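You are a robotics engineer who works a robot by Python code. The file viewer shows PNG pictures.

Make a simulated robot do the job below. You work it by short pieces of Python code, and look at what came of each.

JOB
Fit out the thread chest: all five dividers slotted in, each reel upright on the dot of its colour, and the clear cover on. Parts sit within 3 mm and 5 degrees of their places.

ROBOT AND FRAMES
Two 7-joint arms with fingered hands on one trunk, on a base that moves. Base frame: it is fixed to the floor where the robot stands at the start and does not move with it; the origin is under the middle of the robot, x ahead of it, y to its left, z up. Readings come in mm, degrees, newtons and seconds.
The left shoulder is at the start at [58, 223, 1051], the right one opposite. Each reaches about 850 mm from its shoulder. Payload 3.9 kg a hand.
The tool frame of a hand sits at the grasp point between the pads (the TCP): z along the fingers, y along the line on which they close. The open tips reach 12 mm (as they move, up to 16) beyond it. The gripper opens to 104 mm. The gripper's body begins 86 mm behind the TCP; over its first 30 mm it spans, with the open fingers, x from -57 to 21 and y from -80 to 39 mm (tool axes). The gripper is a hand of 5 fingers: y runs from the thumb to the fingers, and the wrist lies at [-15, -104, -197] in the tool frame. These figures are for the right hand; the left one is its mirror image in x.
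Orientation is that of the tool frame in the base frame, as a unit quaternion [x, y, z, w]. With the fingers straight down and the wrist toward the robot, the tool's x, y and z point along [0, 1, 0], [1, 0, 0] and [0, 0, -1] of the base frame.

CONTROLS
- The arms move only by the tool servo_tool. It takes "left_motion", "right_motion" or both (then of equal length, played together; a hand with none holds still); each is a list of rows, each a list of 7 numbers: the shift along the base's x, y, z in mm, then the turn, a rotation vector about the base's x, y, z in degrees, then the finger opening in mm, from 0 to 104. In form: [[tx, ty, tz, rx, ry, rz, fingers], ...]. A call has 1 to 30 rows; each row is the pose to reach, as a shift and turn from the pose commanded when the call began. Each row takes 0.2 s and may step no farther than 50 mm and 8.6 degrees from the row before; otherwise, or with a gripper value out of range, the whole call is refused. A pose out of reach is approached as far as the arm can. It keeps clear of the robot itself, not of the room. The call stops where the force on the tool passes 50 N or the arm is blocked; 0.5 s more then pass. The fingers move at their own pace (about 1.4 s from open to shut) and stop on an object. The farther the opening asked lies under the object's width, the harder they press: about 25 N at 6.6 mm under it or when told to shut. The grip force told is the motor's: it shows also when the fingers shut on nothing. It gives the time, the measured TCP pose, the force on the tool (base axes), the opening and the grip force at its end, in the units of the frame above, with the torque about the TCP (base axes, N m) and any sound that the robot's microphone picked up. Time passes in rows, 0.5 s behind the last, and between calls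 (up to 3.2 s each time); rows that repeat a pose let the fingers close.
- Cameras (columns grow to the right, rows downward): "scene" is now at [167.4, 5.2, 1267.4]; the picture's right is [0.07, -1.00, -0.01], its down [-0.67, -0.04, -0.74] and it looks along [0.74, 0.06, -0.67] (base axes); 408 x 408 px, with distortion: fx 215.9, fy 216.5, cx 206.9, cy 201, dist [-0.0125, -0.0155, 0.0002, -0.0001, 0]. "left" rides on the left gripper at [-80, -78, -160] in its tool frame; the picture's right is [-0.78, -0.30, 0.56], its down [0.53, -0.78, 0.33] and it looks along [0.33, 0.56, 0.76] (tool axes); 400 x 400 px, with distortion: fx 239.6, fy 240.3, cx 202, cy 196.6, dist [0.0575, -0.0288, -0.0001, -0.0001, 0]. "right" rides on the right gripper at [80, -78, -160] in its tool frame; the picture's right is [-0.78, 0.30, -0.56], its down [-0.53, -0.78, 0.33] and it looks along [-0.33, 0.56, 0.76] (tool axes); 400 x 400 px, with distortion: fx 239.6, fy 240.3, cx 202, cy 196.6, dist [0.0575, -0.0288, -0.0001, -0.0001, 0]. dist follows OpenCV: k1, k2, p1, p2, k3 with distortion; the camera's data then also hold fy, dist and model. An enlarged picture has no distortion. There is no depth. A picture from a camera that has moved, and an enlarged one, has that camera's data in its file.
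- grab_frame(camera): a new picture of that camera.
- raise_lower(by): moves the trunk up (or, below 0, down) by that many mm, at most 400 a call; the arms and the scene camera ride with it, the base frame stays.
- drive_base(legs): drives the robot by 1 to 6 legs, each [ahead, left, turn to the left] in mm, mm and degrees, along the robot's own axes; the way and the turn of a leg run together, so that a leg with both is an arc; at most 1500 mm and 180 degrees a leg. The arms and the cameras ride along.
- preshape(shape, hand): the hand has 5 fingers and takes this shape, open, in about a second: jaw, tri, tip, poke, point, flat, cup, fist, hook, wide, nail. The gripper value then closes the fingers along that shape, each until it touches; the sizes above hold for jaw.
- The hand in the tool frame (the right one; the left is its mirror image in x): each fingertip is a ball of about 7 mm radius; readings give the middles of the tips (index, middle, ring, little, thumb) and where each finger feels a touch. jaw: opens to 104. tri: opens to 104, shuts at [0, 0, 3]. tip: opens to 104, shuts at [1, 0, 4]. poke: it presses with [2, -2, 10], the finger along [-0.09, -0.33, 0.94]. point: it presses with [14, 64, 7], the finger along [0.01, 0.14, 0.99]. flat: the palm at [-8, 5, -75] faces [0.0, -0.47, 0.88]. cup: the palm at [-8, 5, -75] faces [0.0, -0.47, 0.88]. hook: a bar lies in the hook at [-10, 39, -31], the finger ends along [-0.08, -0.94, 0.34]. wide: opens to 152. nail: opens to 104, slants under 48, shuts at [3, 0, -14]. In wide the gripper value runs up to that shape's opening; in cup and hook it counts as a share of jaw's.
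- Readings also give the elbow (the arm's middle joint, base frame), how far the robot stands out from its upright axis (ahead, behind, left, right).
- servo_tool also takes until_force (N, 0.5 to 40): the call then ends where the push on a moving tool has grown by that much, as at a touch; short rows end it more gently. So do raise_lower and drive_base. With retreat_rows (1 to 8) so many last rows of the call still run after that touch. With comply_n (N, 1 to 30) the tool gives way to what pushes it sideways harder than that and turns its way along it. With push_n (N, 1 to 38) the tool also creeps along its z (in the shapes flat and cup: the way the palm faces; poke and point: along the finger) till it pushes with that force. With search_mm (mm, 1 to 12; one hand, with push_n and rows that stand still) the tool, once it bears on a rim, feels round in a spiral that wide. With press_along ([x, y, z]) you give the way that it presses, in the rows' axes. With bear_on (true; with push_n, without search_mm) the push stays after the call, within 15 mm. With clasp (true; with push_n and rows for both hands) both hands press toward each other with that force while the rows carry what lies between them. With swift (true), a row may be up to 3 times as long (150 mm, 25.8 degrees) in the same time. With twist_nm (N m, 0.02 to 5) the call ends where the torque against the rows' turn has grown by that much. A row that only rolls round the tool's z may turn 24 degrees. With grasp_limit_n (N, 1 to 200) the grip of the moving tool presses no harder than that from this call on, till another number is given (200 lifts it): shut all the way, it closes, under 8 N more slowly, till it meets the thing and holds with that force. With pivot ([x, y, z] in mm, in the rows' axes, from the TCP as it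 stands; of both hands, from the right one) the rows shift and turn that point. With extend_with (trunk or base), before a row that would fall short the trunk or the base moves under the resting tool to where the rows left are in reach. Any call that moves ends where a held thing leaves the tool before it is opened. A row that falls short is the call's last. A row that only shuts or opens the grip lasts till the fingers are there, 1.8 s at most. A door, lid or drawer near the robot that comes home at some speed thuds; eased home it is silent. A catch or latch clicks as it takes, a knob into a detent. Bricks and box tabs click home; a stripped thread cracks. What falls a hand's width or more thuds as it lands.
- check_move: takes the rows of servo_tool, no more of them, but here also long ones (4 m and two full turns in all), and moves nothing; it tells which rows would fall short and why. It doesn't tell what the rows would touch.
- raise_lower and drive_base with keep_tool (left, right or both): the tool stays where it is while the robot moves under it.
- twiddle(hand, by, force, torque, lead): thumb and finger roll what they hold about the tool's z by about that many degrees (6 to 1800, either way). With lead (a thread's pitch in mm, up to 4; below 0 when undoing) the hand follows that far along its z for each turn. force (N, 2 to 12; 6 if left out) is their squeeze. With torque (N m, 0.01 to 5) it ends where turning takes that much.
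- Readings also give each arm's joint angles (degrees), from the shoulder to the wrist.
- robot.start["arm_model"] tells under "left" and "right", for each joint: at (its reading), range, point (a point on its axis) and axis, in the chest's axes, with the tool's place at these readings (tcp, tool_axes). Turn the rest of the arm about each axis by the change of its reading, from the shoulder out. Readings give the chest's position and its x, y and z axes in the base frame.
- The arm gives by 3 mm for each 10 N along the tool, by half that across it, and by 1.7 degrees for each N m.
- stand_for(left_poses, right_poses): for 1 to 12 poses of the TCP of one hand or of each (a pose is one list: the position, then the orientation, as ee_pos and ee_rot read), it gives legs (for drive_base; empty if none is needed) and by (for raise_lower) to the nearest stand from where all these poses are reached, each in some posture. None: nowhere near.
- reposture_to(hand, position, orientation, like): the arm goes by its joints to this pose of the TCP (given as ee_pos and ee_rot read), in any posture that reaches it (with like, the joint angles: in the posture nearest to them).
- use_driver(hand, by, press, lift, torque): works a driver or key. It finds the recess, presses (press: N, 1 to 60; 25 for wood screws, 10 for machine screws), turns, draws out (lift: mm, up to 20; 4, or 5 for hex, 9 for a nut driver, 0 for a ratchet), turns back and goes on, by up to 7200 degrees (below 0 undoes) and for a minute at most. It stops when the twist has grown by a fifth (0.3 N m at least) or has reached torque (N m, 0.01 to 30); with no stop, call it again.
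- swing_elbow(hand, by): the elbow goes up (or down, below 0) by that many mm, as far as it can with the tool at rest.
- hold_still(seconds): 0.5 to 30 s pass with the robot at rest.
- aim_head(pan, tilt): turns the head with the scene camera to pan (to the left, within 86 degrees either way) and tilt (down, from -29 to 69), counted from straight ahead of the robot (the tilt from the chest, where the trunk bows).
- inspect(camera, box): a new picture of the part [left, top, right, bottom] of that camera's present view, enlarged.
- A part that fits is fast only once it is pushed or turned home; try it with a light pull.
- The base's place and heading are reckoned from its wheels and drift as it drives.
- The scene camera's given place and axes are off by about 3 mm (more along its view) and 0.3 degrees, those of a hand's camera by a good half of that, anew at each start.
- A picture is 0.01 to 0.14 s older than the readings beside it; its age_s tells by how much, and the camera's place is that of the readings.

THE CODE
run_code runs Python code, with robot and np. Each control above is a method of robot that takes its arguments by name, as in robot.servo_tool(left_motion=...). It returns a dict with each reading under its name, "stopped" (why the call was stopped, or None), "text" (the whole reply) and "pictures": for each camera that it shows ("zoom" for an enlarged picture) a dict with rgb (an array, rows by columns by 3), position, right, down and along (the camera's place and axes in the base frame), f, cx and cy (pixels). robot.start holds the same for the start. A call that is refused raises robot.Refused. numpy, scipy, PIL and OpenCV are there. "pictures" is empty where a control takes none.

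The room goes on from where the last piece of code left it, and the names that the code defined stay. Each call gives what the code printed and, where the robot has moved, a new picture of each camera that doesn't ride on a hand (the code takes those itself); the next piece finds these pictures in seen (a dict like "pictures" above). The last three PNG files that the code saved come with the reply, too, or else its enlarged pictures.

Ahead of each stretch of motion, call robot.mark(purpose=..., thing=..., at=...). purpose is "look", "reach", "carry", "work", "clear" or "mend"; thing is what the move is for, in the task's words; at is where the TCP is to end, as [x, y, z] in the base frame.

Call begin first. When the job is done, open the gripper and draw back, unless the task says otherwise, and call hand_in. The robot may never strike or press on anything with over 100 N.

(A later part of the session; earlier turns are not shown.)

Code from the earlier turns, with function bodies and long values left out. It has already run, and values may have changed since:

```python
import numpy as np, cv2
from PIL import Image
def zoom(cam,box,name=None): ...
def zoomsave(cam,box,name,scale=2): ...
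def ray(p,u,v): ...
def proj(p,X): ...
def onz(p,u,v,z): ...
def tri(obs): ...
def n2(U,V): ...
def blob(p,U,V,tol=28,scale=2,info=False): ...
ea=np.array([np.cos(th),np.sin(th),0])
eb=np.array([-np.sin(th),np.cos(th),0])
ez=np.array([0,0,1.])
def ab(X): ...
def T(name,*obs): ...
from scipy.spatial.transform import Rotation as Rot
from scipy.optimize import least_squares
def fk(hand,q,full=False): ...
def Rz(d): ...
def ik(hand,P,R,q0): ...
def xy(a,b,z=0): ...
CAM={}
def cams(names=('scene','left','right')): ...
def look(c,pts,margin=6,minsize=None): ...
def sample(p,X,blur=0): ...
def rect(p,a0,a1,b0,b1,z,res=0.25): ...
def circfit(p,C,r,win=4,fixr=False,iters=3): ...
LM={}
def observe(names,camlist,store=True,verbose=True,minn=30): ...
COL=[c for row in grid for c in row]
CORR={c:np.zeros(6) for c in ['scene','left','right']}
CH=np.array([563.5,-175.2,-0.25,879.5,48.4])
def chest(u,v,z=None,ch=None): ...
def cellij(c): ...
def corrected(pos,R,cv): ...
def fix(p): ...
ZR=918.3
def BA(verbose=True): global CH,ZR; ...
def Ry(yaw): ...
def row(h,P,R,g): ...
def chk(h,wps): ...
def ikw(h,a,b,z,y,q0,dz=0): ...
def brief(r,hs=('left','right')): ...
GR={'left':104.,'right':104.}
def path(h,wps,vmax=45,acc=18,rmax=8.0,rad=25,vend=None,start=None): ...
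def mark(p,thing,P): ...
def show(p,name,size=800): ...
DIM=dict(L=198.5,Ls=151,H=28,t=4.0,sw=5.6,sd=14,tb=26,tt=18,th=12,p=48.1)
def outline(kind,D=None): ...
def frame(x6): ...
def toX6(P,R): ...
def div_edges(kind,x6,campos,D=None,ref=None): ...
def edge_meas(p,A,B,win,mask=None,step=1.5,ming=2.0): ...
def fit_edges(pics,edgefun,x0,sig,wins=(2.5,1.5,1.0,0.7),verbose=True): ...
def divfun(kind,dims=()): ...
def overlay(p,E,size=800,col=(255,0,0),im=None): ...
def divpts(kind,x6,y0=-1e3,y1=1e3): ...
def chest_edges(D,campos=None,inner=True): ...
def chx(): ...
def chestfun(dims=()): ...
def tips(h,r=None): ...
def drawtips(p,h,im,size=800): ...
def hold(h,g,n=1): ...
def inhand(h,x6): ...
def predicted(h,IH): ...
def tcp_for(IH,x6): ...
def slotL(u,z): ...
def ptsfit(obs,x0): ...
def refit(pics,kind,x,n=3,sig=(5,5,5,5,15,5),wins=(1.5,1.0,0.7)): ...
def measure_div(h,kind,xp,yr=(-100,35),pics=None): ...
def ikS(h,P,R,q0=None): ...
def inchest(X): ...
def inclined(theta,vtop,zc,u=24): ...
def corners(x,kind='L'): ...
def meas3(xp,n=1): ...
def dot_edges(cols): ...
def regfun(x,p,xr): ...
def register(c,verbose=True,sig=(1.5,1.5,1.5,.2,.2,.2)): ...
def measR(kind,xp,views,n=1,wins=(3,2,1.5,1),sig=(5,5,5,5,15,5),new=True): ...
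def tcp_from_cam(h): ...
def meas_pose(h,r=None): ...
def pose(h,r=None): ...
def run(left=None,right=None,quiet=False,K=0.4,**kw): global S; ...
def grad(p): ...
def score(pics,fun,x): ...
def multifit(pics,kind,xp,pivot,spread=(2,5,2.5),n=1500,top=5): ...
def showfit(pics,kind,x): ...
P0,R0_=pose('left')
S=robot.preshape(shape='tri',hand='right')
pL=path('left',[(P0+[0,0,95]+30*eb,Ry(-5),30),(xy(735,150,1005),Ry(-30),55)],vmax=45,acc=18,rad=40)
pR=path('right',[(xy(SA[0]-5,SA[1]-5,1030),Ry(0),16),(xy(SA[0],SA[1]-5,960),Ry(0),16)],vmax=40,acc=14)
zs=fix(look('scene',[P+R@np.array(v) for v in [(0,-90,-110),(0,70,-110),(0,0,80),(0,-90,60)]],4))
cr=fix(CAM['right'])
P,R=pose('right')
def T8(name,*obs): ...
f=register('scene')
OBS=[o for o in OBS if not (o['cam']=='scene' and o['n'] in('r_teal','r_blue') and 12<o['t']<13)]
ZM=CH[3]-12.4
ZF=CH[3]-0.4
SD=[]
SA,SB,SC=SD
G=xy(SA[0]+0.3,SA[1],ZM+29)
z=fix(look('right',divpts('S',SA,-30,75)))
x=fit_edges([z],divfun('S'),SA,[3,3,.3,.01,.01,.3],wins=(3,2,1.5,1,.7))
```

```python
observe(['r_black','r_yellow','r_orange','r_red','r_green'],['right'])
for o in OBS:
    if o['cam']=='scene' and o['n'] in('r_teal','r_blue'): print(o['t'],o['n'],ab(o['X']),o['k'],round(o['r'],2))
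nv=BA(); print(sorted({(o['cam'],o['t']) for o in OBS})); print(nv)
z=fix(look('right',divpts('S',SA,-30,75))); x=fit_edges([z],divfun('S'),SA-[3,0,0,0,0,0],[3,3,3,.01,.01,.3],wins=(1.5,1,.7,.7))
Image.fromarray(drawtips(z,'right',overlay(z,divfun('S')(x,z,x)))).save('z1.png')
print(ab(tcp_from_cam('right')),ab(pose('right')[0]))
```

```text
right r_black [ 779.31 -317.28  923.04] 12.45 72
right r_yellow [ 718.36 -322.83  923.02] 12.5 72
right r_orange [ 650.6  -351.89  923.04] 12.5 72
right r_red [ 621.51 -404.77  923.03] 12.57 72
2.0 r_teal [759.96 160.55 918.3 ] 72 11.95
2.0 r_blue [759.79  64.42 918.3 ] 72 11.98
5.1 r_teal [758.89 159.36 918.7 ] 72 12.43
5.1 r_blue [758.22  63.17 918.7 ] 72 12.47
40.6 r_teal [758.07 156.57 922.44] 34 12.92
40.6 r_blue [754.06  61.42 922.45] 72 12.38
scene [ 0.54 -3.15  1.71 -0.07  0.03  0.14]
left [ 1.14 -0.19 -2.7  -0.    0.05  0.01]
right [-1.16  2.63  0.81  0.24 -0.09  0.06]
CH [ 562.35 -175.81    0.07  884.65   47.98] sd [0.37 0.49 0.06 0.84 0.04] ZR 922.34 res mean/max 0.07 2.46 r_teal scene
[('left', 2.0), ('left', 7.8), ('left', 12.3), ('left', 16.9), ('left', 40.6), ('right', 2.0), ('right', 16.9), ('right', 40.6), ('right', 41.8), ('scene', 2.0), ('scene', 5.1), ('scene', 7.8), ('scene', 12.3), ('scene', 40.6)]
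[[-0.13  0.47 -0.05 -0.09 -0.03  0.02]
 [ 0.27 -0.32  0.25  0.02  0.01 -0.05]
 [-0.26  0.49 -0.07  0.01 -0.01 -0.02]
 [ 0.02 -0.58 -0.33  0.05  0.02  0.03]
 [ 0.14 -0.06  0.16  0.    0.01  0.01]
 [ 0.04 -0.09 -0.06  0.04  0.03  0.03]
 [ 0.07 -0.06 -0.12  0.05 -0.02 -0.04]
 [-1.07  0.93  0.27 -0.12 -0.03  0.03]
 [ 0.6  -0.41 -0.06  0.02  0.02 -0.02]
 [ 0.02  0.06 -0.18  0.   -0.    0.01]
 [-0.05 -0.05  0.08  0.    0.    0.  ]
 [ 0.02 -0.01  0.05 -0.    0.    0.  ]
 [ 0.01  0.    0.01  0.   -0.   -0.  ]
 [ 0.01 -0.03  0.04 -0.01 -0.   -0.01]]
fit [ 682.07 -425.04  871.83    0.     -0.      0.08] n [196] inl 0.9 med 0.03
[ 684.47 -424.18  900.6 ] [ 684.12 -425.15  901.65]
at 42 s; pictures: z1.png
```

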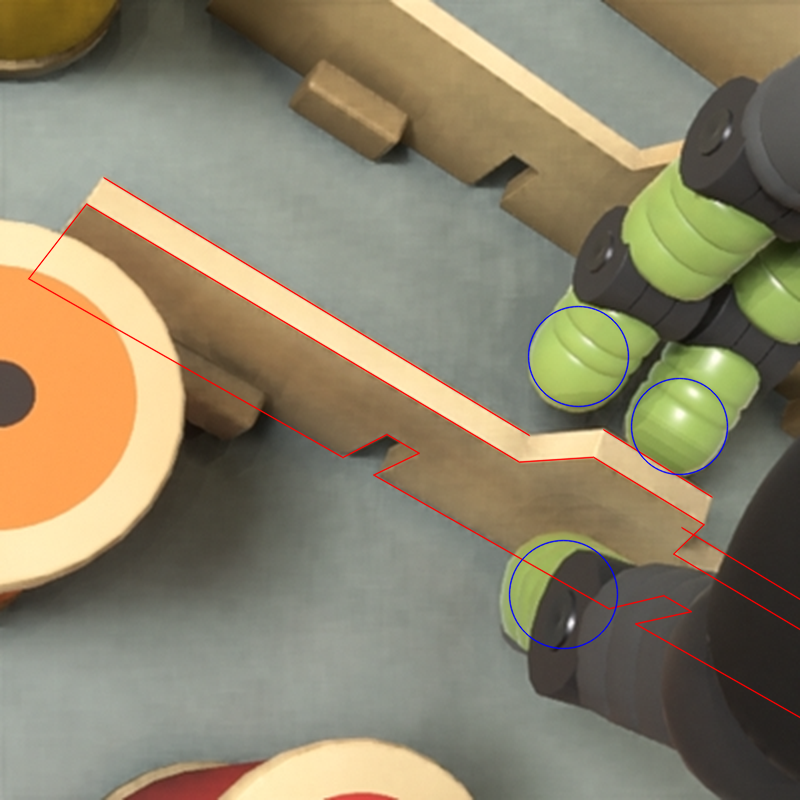

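```python
OBS=[o for o in OBS if not (o['cam']=='scene' and o['n']=='r_teal' and o['t']>40)]
import inspect as _i
def BA(verbose=True):
    global CH,ZR,ZM,ZF
    views=sorted({(o['cam'],o['t']) for o in OBS}); vi={v:i for i,v in enumerate(views)}
    free=sorted({o['n'] for o in OBS if o['n'][0]!='d'}); fi={n:i for i,n in enumerate(free)}
    cl=['scene','left','right']
    x0=np.r_[np.concatenate([CORR[c] for c in cl]),CH,ZR,np.concatenate([LM[n] for n in free]),np.zeros(6*len(views))]
    nf=24+3*len(free)
    pos=np.array([o['pos'] for o in OBS]); Ri=np.linalg.inv(np.array([o['R'] for o in OBS])); XX=np.array([o['X'] for o in OBS])
    dc=np.einsum('nij,nj->ni',Ri,XX-pos); dist=np.linalg.norm(dc,axis=1); dc/=dist[:,None]
    ci=np.array([cl.index(o['cam']) for o in OBS]); vv=np.array([vi[(o['cam'],o['t'])] for o in OBS])
    sig=np.array([(0.1 if o['k']>=65 else 0.25) for o in OBS])*np.maximum(dist/450,0.7)
    sp=np.r_[2.5,2.5,4,.3,.3,.3,1.4,1.4,2.2,.17,.17,.17,1.4,1.4,2.2,.17,.17,.17]
    sv=np.concatenate([[.25,.25,.25,.03,.03,.03] if v[0]=='scene' else [.6,.6,.6,.1,.1,.1] for v in views])
    isd=np.array([o['n'][0]=='d' for o in OBS]); ij=np.array([cellij(o['n'][2:]) for o in OBS],float); fidx=np.array([fi.get(o['n'],0) for o in OBS])
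    def res(x,raw=False):
        cv=x[:18].reshape(3,6)[ci]+x[nf:].reshape(-1,6)[vv]; ch=x[18:23]; F=x[24:nf].reshape(-1,3)
        c_,s_=np.cos(np.radians(ch[2])),np.sin(np.radians(ch[2])); u,v=(ij*ch[4]).T
        D=(ch[0]+c_*u-s_*v)[:,None]*ea+(ch[1]+s_*u+c_*v)[:,None]*eb+ch[3]*ez
        P=np.where(isd[:,None],D,F[fidx])
        c=np.einsum('nij,nj->ni',Ri,P-pos)-cv[:,:3]
        e=np.cross(Rot.from_rotvec(-np.radians(cv[:,3:])).apply(c),dc)
        if raw: return np.linalg.norm(e,axis=1)
        r=(e/sig[:,None]).ravel(); r=np.sign(r)*3*np.sqrt(np.log1p(r*r/9))
        return np.r_[r,x[:18]/sp,x[nf:]/sv,(F[:,2]-x[23])/0.05,(ch[4]-48)/0.03]
    s=least_squares(res,x0); x=s.x
    for i,c in enumerate(cl): CORR[c]=x[6*i:6*i+6]
    CH=x[18:23]; ZR=x[23]; ZM=CH[3]-12.4; ZF=CH[3]-0.4
    for n in free: LM[n]=x[24+3*fi[n]:27+3*fi[n]]
    for c in COL: LM['d_'+c]=chest(*(np.array(cellij(c))*CH[4]))
    sd=np.sqrt(np.diag(np.linalg.inv(s.jac.T@s.jac)))
    if verbose:
        for c in cl: print(c,CORR[c])
        e=res(x,True); print('CH',CH,'sd',sd[18:23],'ZR',round(ZR,2),'res mean/max',e.mean().round(2),e.max().round(2),OBS[e.argmax()]['n'],OBS[e.argmax()]['cam'])
BA()
P0,R0_=pose('right'); P1=P0-1.8*ea-0.5*eb
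run(right=[(P1,R0_,12),(P1,R0_,0)],grasp_limit_n=6); print(S['right_fingertips'])
cams(); z=fix(look('right',divpts('S',SA,-30,75))); d=fix(look('scene',divpts('S',SA)))
x=fit_edges([z],divfun('S'),x,[2,2,1,1,3,1],wins=(1.5,1,.7,.7))
Image.fromarray(drawtips(z,'right',overlay(z,divfun('S')(x,z,x)))).save('z1.png'); Image.fromarray(overlay(d,divfun('S')(x,d,x))).save('z2.png')
```

```text
scene [ 0.18 -3.18  1.69 -0.05  0.05  0.14]
left [ 0.92 -0.26 -2.52 -0.01  0.05 -0.01]
right [-1.23  2.28  0.71  0.2  -0.07  0.05]
CH [ 562.58 -175.61    0.07  884.58   48.  ] sd [0.59 0.65 0.08 0.93 0.03] ZR 922.32 res mean/max 0.06 0.39 d_pink scene
t 43.1 stopped: None
right ab [ 684.35 -425.37  900.9 ] rot [ 0.09  0.07 -0.06] F [-0.16 -0.47  0.4 ] w 1.5 gf 6.1 q [  75.   50.  -76.   95. -128.   65. -131.] elb [ 341. -633. 1094.]
  | right_touch: [[8.6, 2.6, 4.2], [-8.9, 1.9, 4.4], -, -, [0.3, -2.3, 3.4]]
  | right joints allow a turn about the tool's z of: [140.0, -20.0]
[[9.0, 6.9, 3.4], [-8.6, 7.1, 3.9], [-25.2, -6.1, -58.4], [-35.7, -7.6, -63.4], [-0.4, -8.2, 3.2]]
fit [ 681.51 -424.28  871.73    0.1    -0.77    0.2 ] n [161] inl 0.71 med 0.19
at 43 s; pictures: scene, z1.png, z2.png
```

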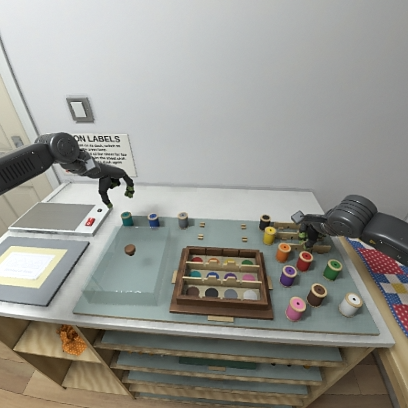

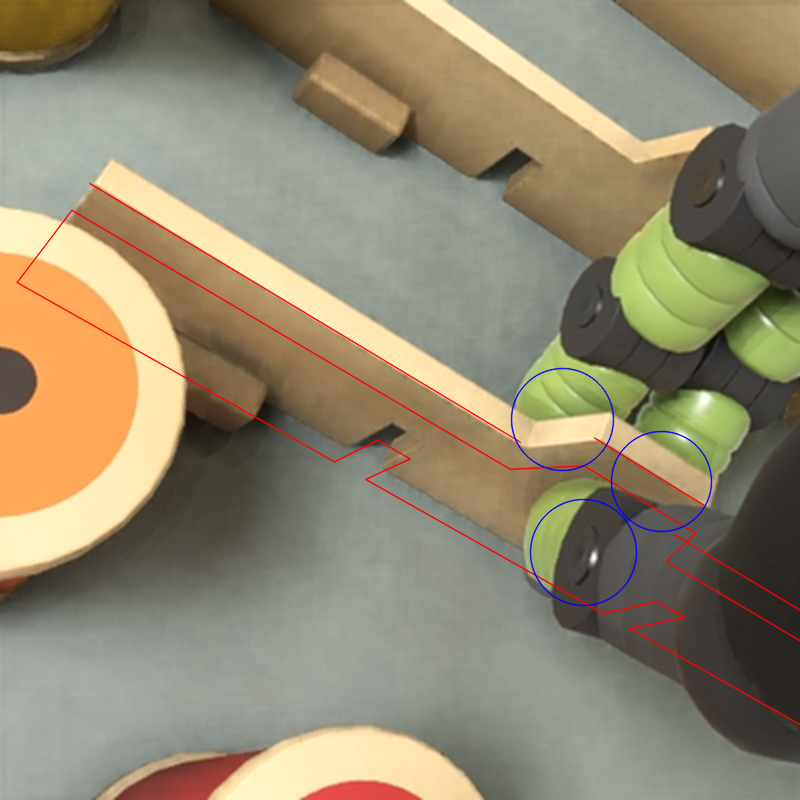

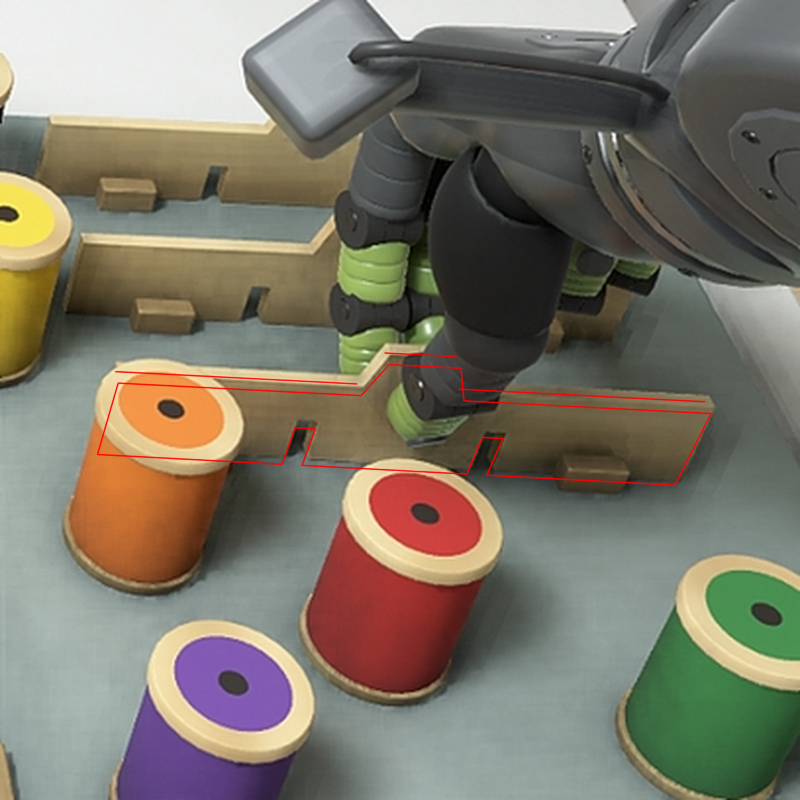

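```python
x=multifit([z,d],'S',x,pose('right')[0]-[0,0,3.5],spread=(1,3,1),n=600,top=3)
IH=inhand('right',x)
def slotS(v,z): return np.r_[ab(chest(0,v,z)),0,0,CH[2]-90]
P1,R1_=tcp_for(IH,slotS(48,920)); P0,R0_=pose('right')
mark('carry','near short divider',tcp_for(IH,slotS(48,ZF))[0])
pl=path('right',[(P0+[0,0,78],R0_,0),(P1+[0,0,32],R1_,0),(P1,R1_,0)],vmax=40,acc=14,vend=8,rad=22)
print(len(pl),robot.check_move(right_motion=[row('right',*w) for w in pl])['text'].split('\n')[0])
print(np.array([ab(p[0]) for p in pl]).round())
```

```text
2358 [ 683.92 -426.18  870.76   -0.46    2.23   -0.89]
2349 [ 683.93 -426.18  870.75   -0.49    2.22   -0.91]
1945 [ 684.22 -425.89  869.66    1.66    0.99   -0.86]
17 every row is in reach
[[ 683. -426.  914.]
 [ 683. -426.  941.]
 [ 681. -419.  975.]
 [ 672. -399.  980.]
 [ 662. -373.  980.]
 [ 652. -348.  980.]
 [ 642. -323.  980.]
 [ 632. -298.  981.]
 [ 622. -273.  981.]
 [ 612. -248.  981.]
 [ 602. -223.  982.]
 [ 592. -197.  982.]
 [ 582. -172.  982.]
 [ 572. -147.  982.]
 [ 564. -130.  977.]
 [ 563. -126.  958.]
 [ 563. -126.  951.]]
at 43 s; pictures: scene
```

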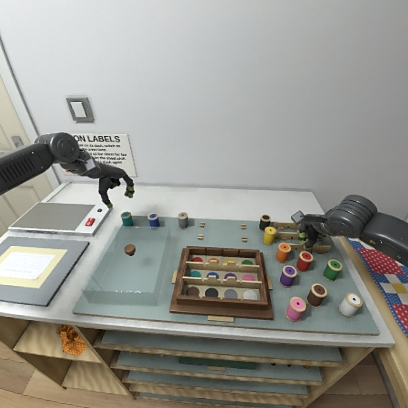

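```python
run(right=pl); print(S['right_fingertips'])
xp=predicted('right',IH); print('pred',xp)
cams(); show(CAM['right'],'z1.png'); show(look('scene',[chest(-85,110,912),chest(85,-110,912),chest(-85,-110,884),chest(85,110,912)],2),'z2.png'); show(CAM['left'],'z3.png')
```

```text
t 47.9 stopped: None
right ab [ 562.5 -126.   950.1] rot [ -1.24  -1.98 -88.88] F [-0.48 -0.47 -0.3 ] w 0.0 gf 5.8 q [ 102.  -14. -107.   62.  -86.  115.  -20.] elb [ 437. -297. 1202.]
  | right_touch: [[8.6, 1.1, 4.5], [-8.3, 0.9, 3.7], -, -, [0.0, -2.0, 3.0]]
  | right joints allow a turn about the tool's z of: [200.0, -150.0]
[[9.4, 6.8, 5.3], [-8.3, 7.0, 4.5], [-25.4, -4.0, -66.2], [-37.2, -4.9, -70.7], [-0.4, -8.2, 3.2]]
pred [ 562.36 -127.74  919.82   -0.01    0.05  -89.85]
at 48 s; pictures: scene, z1.png, z2.png, z3.png
```

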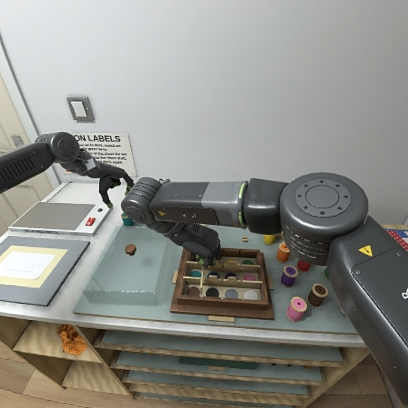

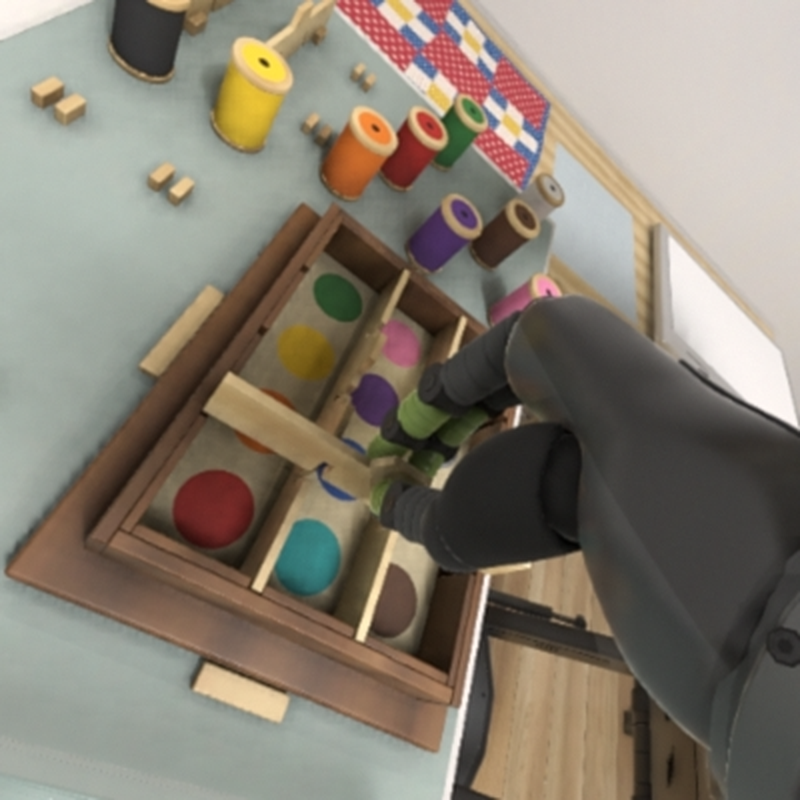

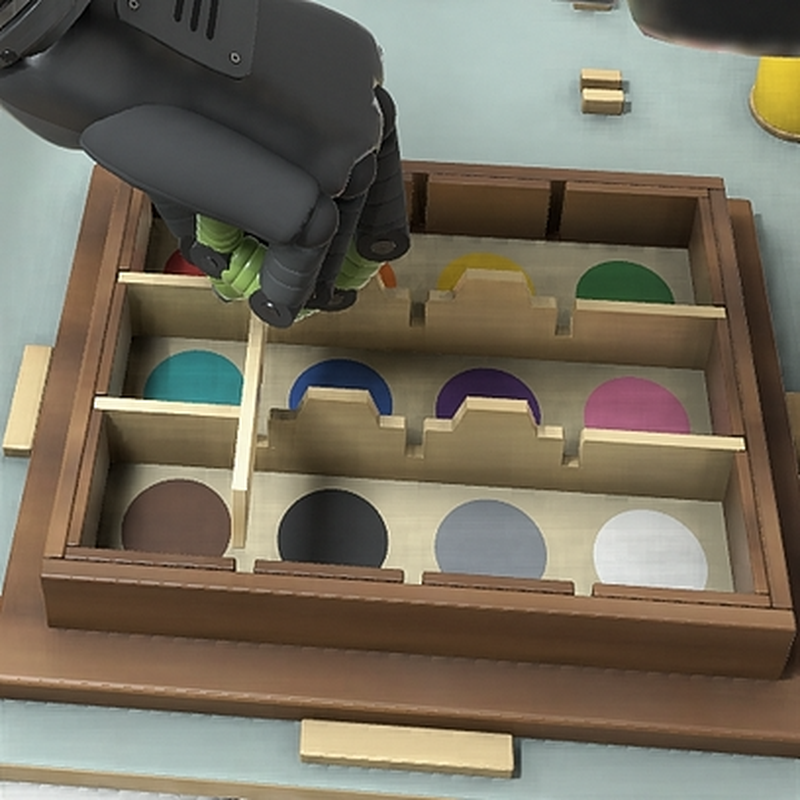

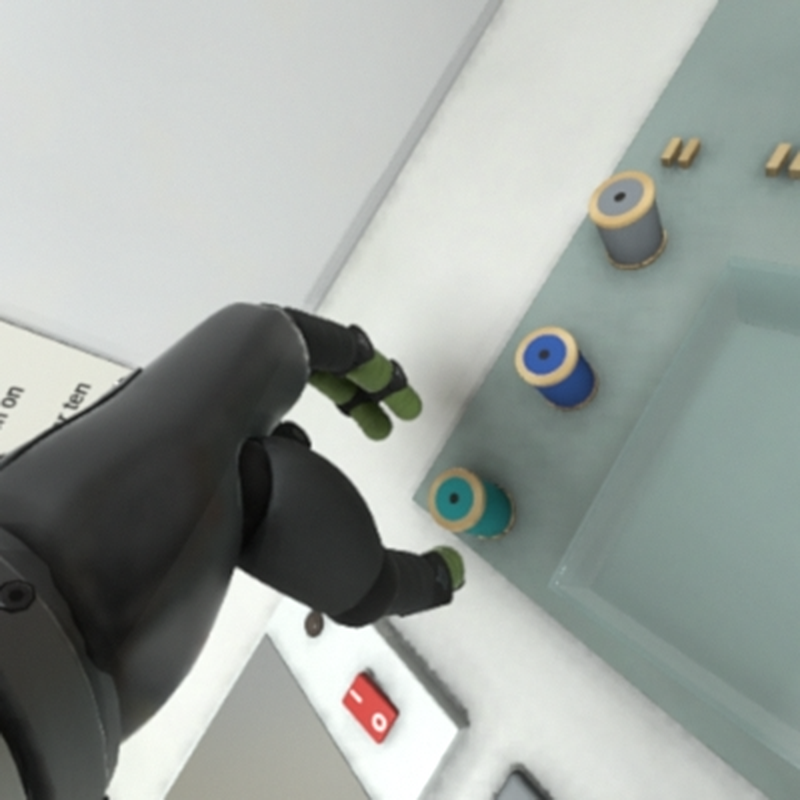

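```python
observe(['d_red','d_teal','d_green','d_yellow','r_yellow','r_orange','r_red','r_green','r_purple','r_brown'],['right'],minn=45); BA()
def div_edges(kind,x6,campos,D=None,ref=None):
    D=D or DIM; O=outline(kind,D); P,R=frame(x6 if ref is None else ref); c=R.T@(campos-P); sg=np.sign(c[0]); t=D['t']/2; E=[]
    O0=outline(kind); edgeon=abs(c[0])/np.linalg.norm(c)<0.12
    for i in range(len(O)):
        j=(i+1)%len(O); d=O0[j]-O0[i]; L=np.linalg.norm(d); n=np.array([-d[1],d[0]])/L
        v=c[1:]-(O0[i]+O0[j])/2; vis=n@v/np.linalg.norm(c)>0.25 and L>7 and (n[1]>0.9 or L>20)
        if vis or not edgeon: E.append(([sg*t,*O[i]],[sg*t,*O[j]]))
        if vis:
            E.append(([-sg*t,*O[i]],[-sg*t,*O[j]]))
            if abs(n[0])>0.9: E+=[([-t-.01,*O[i]],[t+.01,*O[i]]),([-t-.01,*O[j]],[t+.01,*O[j]])]
    return np.array(E)
def measM(h,kind,xp,views,new=True,spread=(2,4,2.5),n=1000,top=4):
    if new: cams()
    pics=[]
    for c,yr in views:
        f=register(c); z=look(c,divpts(kind,xp,*yr))
        if z is not None: pics.append(f(z))
    x=multifit(pics,kind,xp,pose(h)[0]-[0,0,3.5],spread=spread,n=n,top=top); showfit(pics,kind,x)
    return x,pics
VS=[('right',(-15,75)),('scene',(-75,0))]
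x,pp=measM('right','S',xp,VS,new=False)
```

```text
right d_red [ 608.98 -104.35  884.58] 17.06 72
right d_teal [ 560.61 -104.41  884.58] 17.01 59
right d_green [ 609.13 -249.07  884.58] 17.0 72
right d_yellow [ 609.11 -200.86  884.58] 17.01 72
right r_yellow [ 715.99 -324.99  922.32] 12.49 72
right r_orange [ 648.15 -354.35  922.33] 12.47 72
right r_red [ 619.05 -407.14  922.32] 12.45 72
right r_green [ 595.12 -475.47  922.32] 12.43 72
right r_purple [ 567.46 -351.04  922.32] 12.47 72
right r_brown [ 517.31 -408.72  922.33] 12.47 72
scene [-0.34 -2.85  1.89 -0.06  0.04  0.13]
left [ 0.9   0.22 -2.1  -0.02  0.04 -0.01]
right [-1.92  2.03  0.68  0.19 -0.07  0.05]
CH [ 562.46 -175.06    0.09  884.15   48.  ] sd [0.41 0.47 0.08 0.87 0.03] ZR 921.98 res mean/max 0.05 0.39 d_pink scene
reg right [-0.19 -0.07 -0.64  0.13  0.04 -0.02]
reg scene [ 0.29  0.06 -0.48 -0.03  0.03 -0.01]
1893 [ 563.15 -125.1   920.1    -0.35    1.25  -89.44]
1892 [ 563.16 -125.1   920.1    -0.36    1.25  -89.44]
1884 [ 563.15 -125.1   920.1    -0.37    1.25  -89.44]
[[ 75.77  50.6   35.49]
 [ 75.95  49.99  63.48]
 [-74.22  49.34  36.41]
 [-74.05  48.73  64.41]]
at 48 s; pictures: z1.png, z2.png
```

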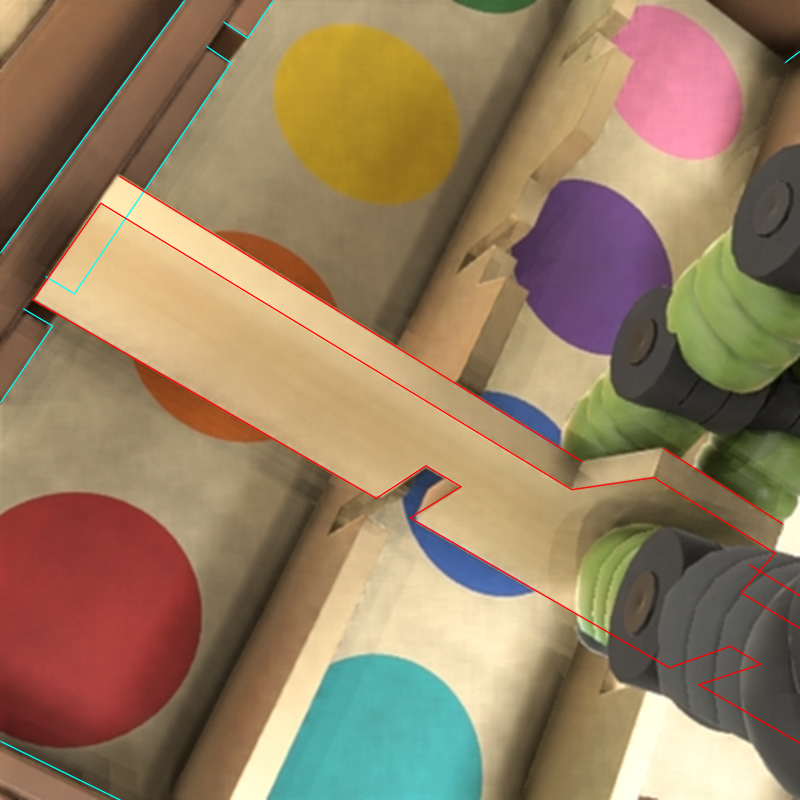

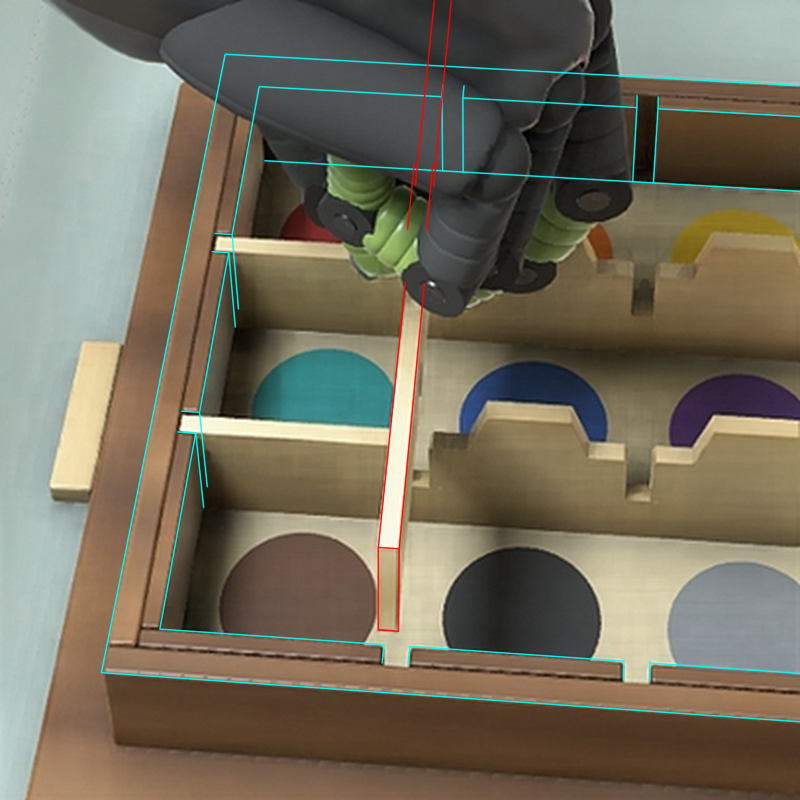

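```python
def adjust(h,kind,x,tgt,views,**kw):
    global IH
    IH=inhand(h,x); P1,R1_=tcp_for(IH,tgt)
    a=dict(vmax=10,rmax=2,acc=8); a.update(kw.pop('pk',{}))
    run(**{h:path(h,[(P1,R1_,0)],**a)},K=0,**kw)
    xp=predicted(h,IH)
    return measM(h,kind,xp,views,spread=(.5,1,.5),n=300,top=2)
x,pp=adjust('right','S',x,slotS(48,ZF+30.5),VS)
```

```text
t 48.5 stopped: None
right ab [ 561.55 -126.94  943.8 ] rot [ -2.33  -3.08 -89.31] F [-0.35  0.54  0.8 ] w 0.9 gf 6.3 q [ 101.  -15. -108.   60.  -86.  115.  -19.] elb [ 434. -289. 1199.]
  | right_touch: [[8.7, 3.0, 3.8], [-8.7, 1.1, 4.1], -, -, [0.6, -2.1, 2.6]]
  | right joints allow a turn about the tool's z of: [200.0, -150.0]
reg right [ 0.07  0.65 -0.99  0.21  0.04 -0.11]
reg scene [ 0.37  0.09 -0.46 -0.04  0.04 -0.02]
1857 [ 563.67 -126.26  915.73    1.79   -0.14  -89.41]
1852 [ 563.68 -126.26  915.73    1.79   -0.14  -89.41]
[[ 76.25  49.47  33.92]
 [ 75.38  49.53  61.91]
 [-73.67  48.14  29.23]
 [-74.54  48.2   57.22]]
at 49 s; pictures: scene, z1.png, z2.png
```

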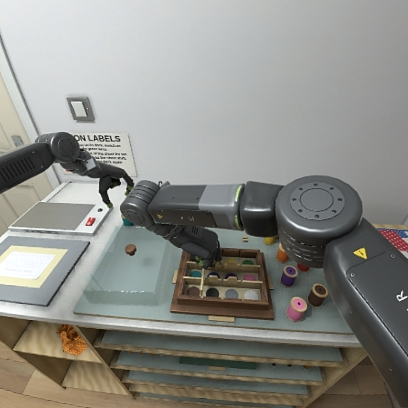

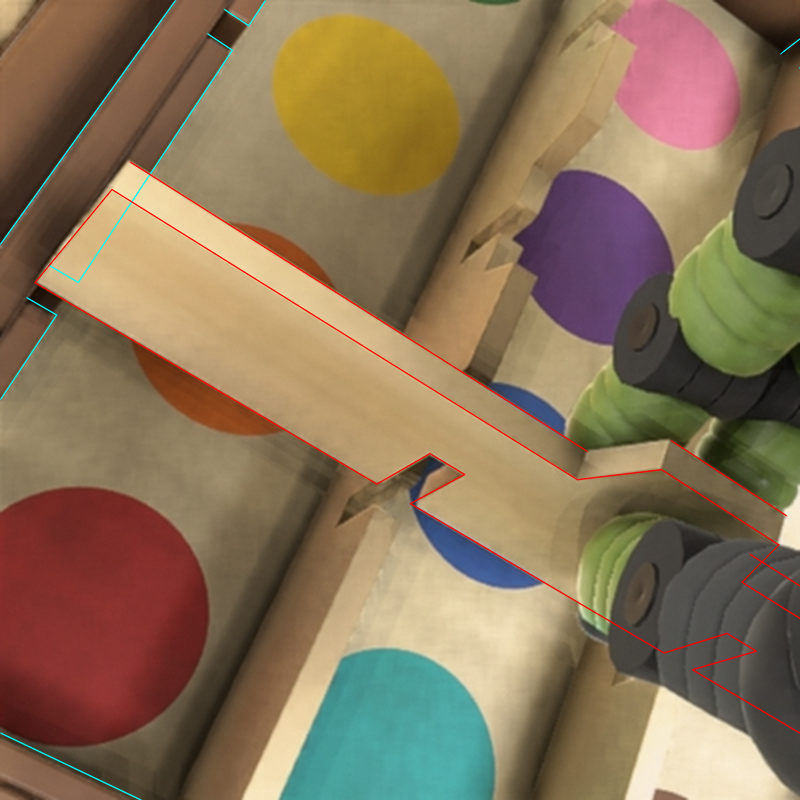

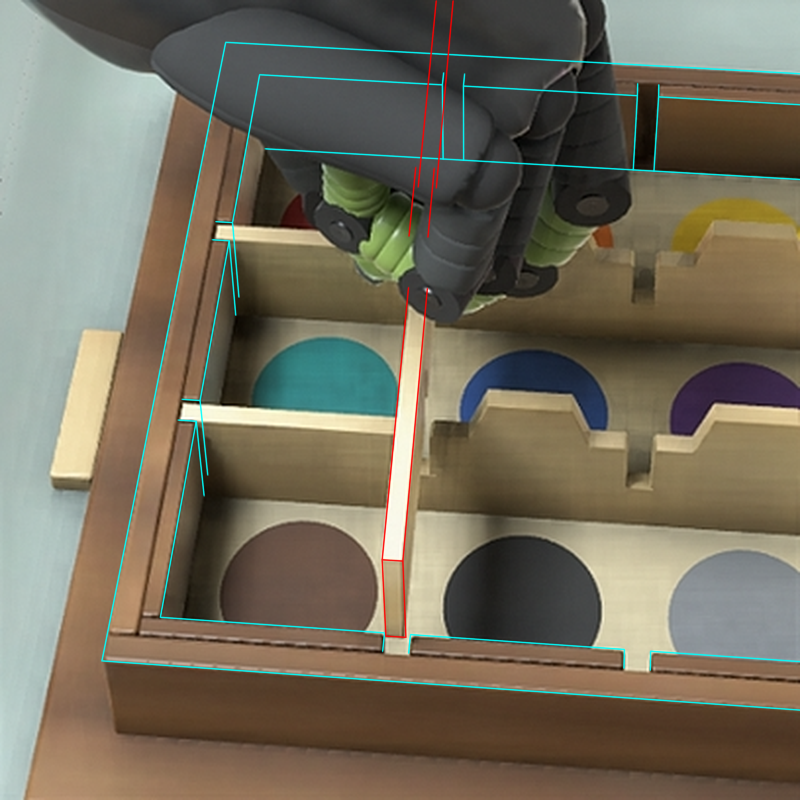

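```python
def resid(pics,kind,x,win=1.0):
    fun=divfun(kind); P,R=frame(x)
    for p in pics:
        E=fun(x,p,x); m=edge_meas(p,E[:,0],E[:,1],win); k=m[:,0].astype(int)
        X=E[k,0]+(E[k,1]-E[k,0])*m[:,1:2]; r=((proj(p,X)-m[:,2:4])*m[:,4:6]).sum(1)*m[:,6]
        print(p['cam'])
        for s in np.unique(k):
            rr=r[k==s]
            if len(rr)>=2: print('  ',((E[s]-P)@R).round(0).tolist(),len(rr),[round(float(np.median(q)),2) for q in np.array_split(rr,min(4,len(rr)))])
resid(pp,'S',x)
for i,p in enumerate(pp): show(p,f'z{i+1}.png')
```

```text
right
   [[-2.0, -75.0, 28.0], [-2.0, -13.0, 28.0]] 2 [-0.31, -0.31]
   [[2.0, -75.0, 28.0], [2.0, -13.0, 28.0]] 3 [-0.42, 0.31, -0.57]
   [[-2.0, -13.0, 28.0], [-2.0, -9.0, 40.0]] 7 [-0.45, -0.74, -0.34, -0.38]
   [[-2.0, -9.0, 40.0], [-2.0, 9.0, 40.0]] 11 [0.15, 0.01, -0.32, 0.26]
   [[2.0, -9.0, 40.0], [2.0, 9.0, 40.0]] 11 [-0.0, -0.0, -0.05, -0.0]
   [[-2.0, 9.0, 40.0], [-2.0, 13.0, 28.0]] 7 [-0.13, -0.11, -0.11, 0.15]
   [[-2.0, 13.0, 28.0], [-2.0, 75.0, 28.0]] 40 [-0.06, -0.11, 0.17, 0.12]
   [[2.0, 13.0, 28.0], [2.0, 75.0, 28.0]] 40 [-0.03, -0.0, -0.02, -0.02]
   [[-2.0, 75.0, 28.0], [-2.0, 75.0, -0.0]] 17 [-0.46, -0.48, -0.42, -0.21]
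   [[-2.0, 75.0, -0.0], [-2.0, 27.0, -0.0]] 31 [0.12, 0.07, 0.01, 0.01]
   [[-2.0, 27.0, -0.0], [-2.0, 27.0, 15.0]] 8 [-0.19, -0.19, -0.16, -0.13]
   [[-2.0, 27.0, 15.0], [-2.0, 21.0, 15.0]] 2 [-0.15, -0.1]
   [[-2.0, 21.0, 15.0], [-2.0, 21.0, -0.0]] 8 [0.07, 0.12, 0.2, 0.15]
   [[-2.0, 21.0, -0.0], [-2.0, -21.0, -0.0]] 22 [-0.05, -0.05, -0.05, 0.29]
   [[-2.0, -21.0, -0.0], [-2.0, -21.0, 14.0]] 3 [-0.58, -0.51, -0.51]
   [[-2.0, -27.0, 14.0], [-2.0, -27.0, -0.0]] 5 [-0.05, 0.65, -0.48, -0.02]
   [[-2.0, -27.0, -0.0], [-2.0, -75.0, -0.0]] 6 [-0.54, -0.58, -0.28, -0.64]
scene
   [[2.0, -75.0, 0.0], [2.0, -75.0, 28.0]] 17 [-0.09, -0.59, 0.62, 0.65]
   [[-2.0, -75.0, -0.0], [-2.0, -75.0, 28.0]] 17 [0.08, 0.08, -0.05, -0.21]
   [[2.0, -75.0, 28.0], [2.0, -13.0, 28.0]] 39 [0.11, -0.01, -0.14, -0.18]
   [[-2.0, -75.0, 28.0], [-2.0, -13.0, 28.0]] 39 [0.15, -0.01, -0.14, -0.27]
   [[2.0, -9.0, 40.0], [2.0, 9.0, 40.0]] 4 [-0.55, 0.31, 0.48, 0.39]
   [[-2.0, -9.0, 40.0], [-2.0, 9.0, 40.0]] 5 [0.09, 0.22, -0.47, -0.99]
   [[2.0, 13.0, 28.0], [2.0, 75.0, 28.0]] 3 [0.17, 0.17, 0.17]
   [[-2.0, 13.0, 28.0], [-2.0, 75.0, 28.0]] 6 [0.17, 0.45, -0.2, -0.11]
at 49 s; pictures: z1.png, z2.png
```

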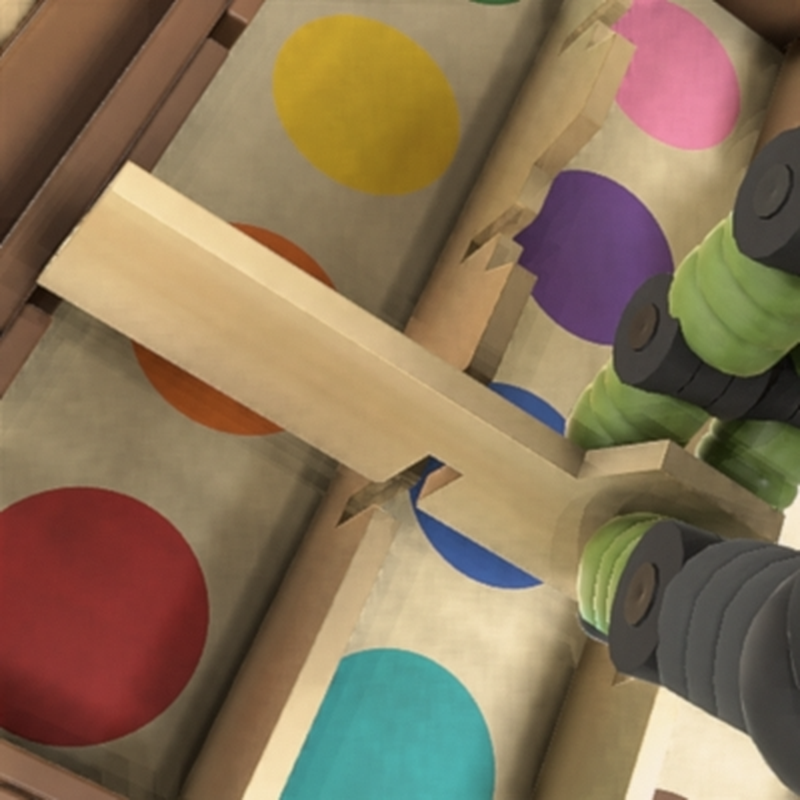

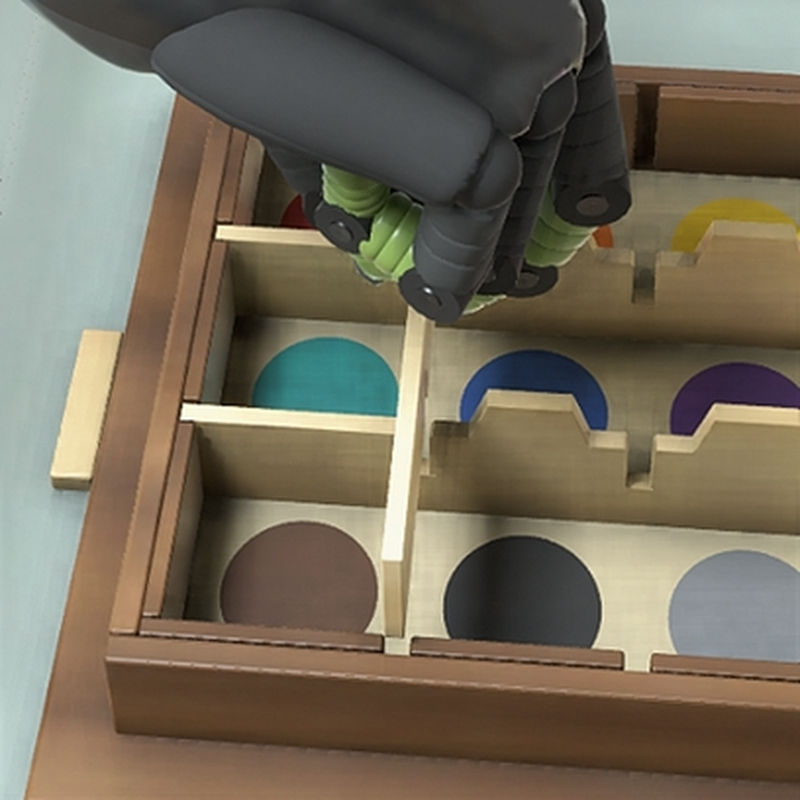

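```python
def clipE(E,y0,y1):
    out=[]
    for a,b in E:
        if max(a[1],b[1])<y0-1e-6 or min(a[1],b[1])>y1+1e-6: continue
        if abs(b[1]-a[1])>1e-6:
            t=np.clip((np.array([y0,y1])-a[1])/(b[1]-a[1]),0,1); t.sort(); a,b=a+(b-a)*t[0],a+(b-a)*t[1]
        out.append((a,b))
    return np.array(out)
def divfun(kind,dims=()):
    cache={}
    def f(x,p,xr):
        key=(id(p),tuple(np.round(xr,6)))
        if dims or key not in cache:
            D=dict(DIM); D.update({k:x[6+i] for i,k in enumerate(dims)})
            E=div_edges(kind,x,p['position'],D,xr)
            if 'yr' in p: E=clipE(E,*p['yr'])
            if len(cache)>50: cache.clear()
            cache[key]=E
        P,R=frame(x); return cache[key]@R.T+P
    return f
pp[0]['yr']=(4,80); pp[1]['yr']=(-80,-16)
for x0 in (x,predicted('right',IH)):
    xx=x0.copy()
    for k in range(6): xx=fit_edges(pp,divfun('S'),xx,(5,5,5,5,15,5),wins=(1.5,1.0),verbose=k in(0,5))
    print(score(pp,divfun('S'),xx),corners(xx,'S'))
resid(pp,'S',xx)
```

```text
fit [ 563.72 -126.42  915.41    1.5    -0.12  -89.57] n [167, 111] inl 0.89 med 0.09
fit [ 563.74 -126.42  915.4     1.5    -0.12  -89.58] n [167, 111] inl 0.9 med 0.09
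1554.2871726520461 [[ 76.33  49.08  33.21]
 [ 75.6   49.14  61.2 ]
 [-73.62  48.19  29.29]
 [-74.35  48.25  57.28]]
fit [ 563.72 -126.44  915.38    1.48   -0.13  -89.59] n [167, 111] inl 0.9 med 0.1
fit [ 563.73 -126.43  915.39    1.49   -0.12  -89.58] n [167, 111] inl 0.9 med 0.09
1554.3264607803085 [[ 76.33  49.08  33.2 ]
 [ 75.6   49.13  61.19]
 [-73.62  48.2   29.29]
 [-74.35  48.25  57.28]]
right
   [[-2.0, 4.0, 40.0], [-2.0, 9.0, 40.0]] 2 [0.02, 0.44]
   [[2.0, 4.0, 40.0], [2.0, 9.0, 40.0]] 2 [-0.03, -0.08]
   [[-2.0, 9.0, 40.0], [-2.0, 13.0, 28.0]] 7 [0.1, 0.1, 0.15, -0.23]
   [[-2.0, 13.0, 28.0], [-2.0, 75.0, 28.0]] 40 [-0.09, -0.11, 0.17, 0.12]
   [[2.0, 13.0, 28.0], [2.0, 75.0, 28.0]] 40 [-0.08, -0.05, -0.07, -0.03]
   [[-2.0, 75.0, 28.0], [-2.0, 75.0, 0.0]] 17 [-0.24, -0.29, -0.28, -0.09]
   [[-2.0, 75.0, 0.0], [-2.0, 27.0, 0.0]] 31 [0.06, 0.01, 0.01, 0.01]
   [[-2.0, 27.0, 0.0], [-2.0, 27.0, 14.0]] 8 [-0.38, -0.4, -0.39, -0.39]
   [[-2.0, 27.0, 14.0], [-2.0, 21.0, 15.0]] 2 [-0.15, -0.1]
   [[-2.0, 21.0, 15.0], [-2.0, 21.0, 0.0]] 8 [0.32, 0.37, 0.41, 0.28]
   [[-2.0, 21.0, 0.0], [-2.0, 4.0, -0.0]] 10 [-0.03, -0.08, -0.09, -0.09]
scene
   [[2.0, -75.0, -0.0], [2.0, -75.0, 28.0]] 17 [-0.17, -0.63, 0.58, 0.57]
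   [[-2.0, -75.0, 0.0], [-2.0, -75.0, 28.0]] 17 [0.08, 0.04, -0.09, -0.25]
   [[2.0, -75.0, 28.0], [2.0, -16.0, 28.0]] 37 [0.07, -0.01, -0.01, -0.01]
   [[-2.0, -75.0, 28.0], [-2.0, -16.0, 28.0]] 38 [0.15, -0.01, -0.09, -0.18]
at 49 s; pictures: none, as the robot has not moved
```

```python
def measM(h,kind,xp,views,new=True,spread=(2,4,2.5),n=1000,top=4):
    if new: cams()
    pics=[]
    for c,yr in views:
        f=register(c); z=look(c,divpts(kind,xp,yr[0]-8,yr[1]+8))
        if z is not None: z=f(z); z['yr']=yr; pics.append(z)
    x=multifit(pics,kind,xp,pose(h)[0]-[0,0,3.5],spread=spread,n=n,top=top)
    for k in range(3): x=fit_edges(pics,divfun(kind),x,(5,5,5,5,15,5),wins=(1.3,0.9),verbose=k==2)
    showfit(pics,kind,x)
    return x,pics
VS=[('right',(4,80)),('scene',(-80,-16))]
x,pp=adjust('right','S',xx,slotS(48,ZF+29.8),VS)
```

```text
t 49.1 stopped: None
right ab [ 560.69 -127.6   942.  ] rot [ -3.49  -2.35 -90.  ] F [ 0.79  0.47 -0.3 ] w 0.9 gf 6.3 q [ 101.  -15. -108.   60.  -85.  116.  -20.] elb [ 436. -287. 1198.]
  | right_touch: [[9.3, 1.3, 4.1], [-9.3, 1.7, 3.8], -, -, [0.3, -3.5, 3.5]]
  | right joints allow a turn about the tool's z of: [30.0, -150.0]
reg right [ 0.02  0.09  0.69  0.22  0.11 -0.09]
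reg scene [ 0.32  0.11 -0.52 -0.02  0.03 -0.01]
1503 [ 562.27 -127.66  912.99    0.45   -0.27  -90.22]
1502 [ 562.27 -127.67  912.98    0.44   -0.28  -90.23]
fit [ 562.23 -127.65  913.01    0.48   -0.26  -90.21] n [167, 112] inl 0.88 med 0.1
[[ 74.85  47.03  29.49]
 [ 74.61  47.16  57.49]
 [-75.15  47.81  28.23]
 [-75.38  47.93  56.22]]
at 49 s; pictures: scene, z1.png, z2.png
```

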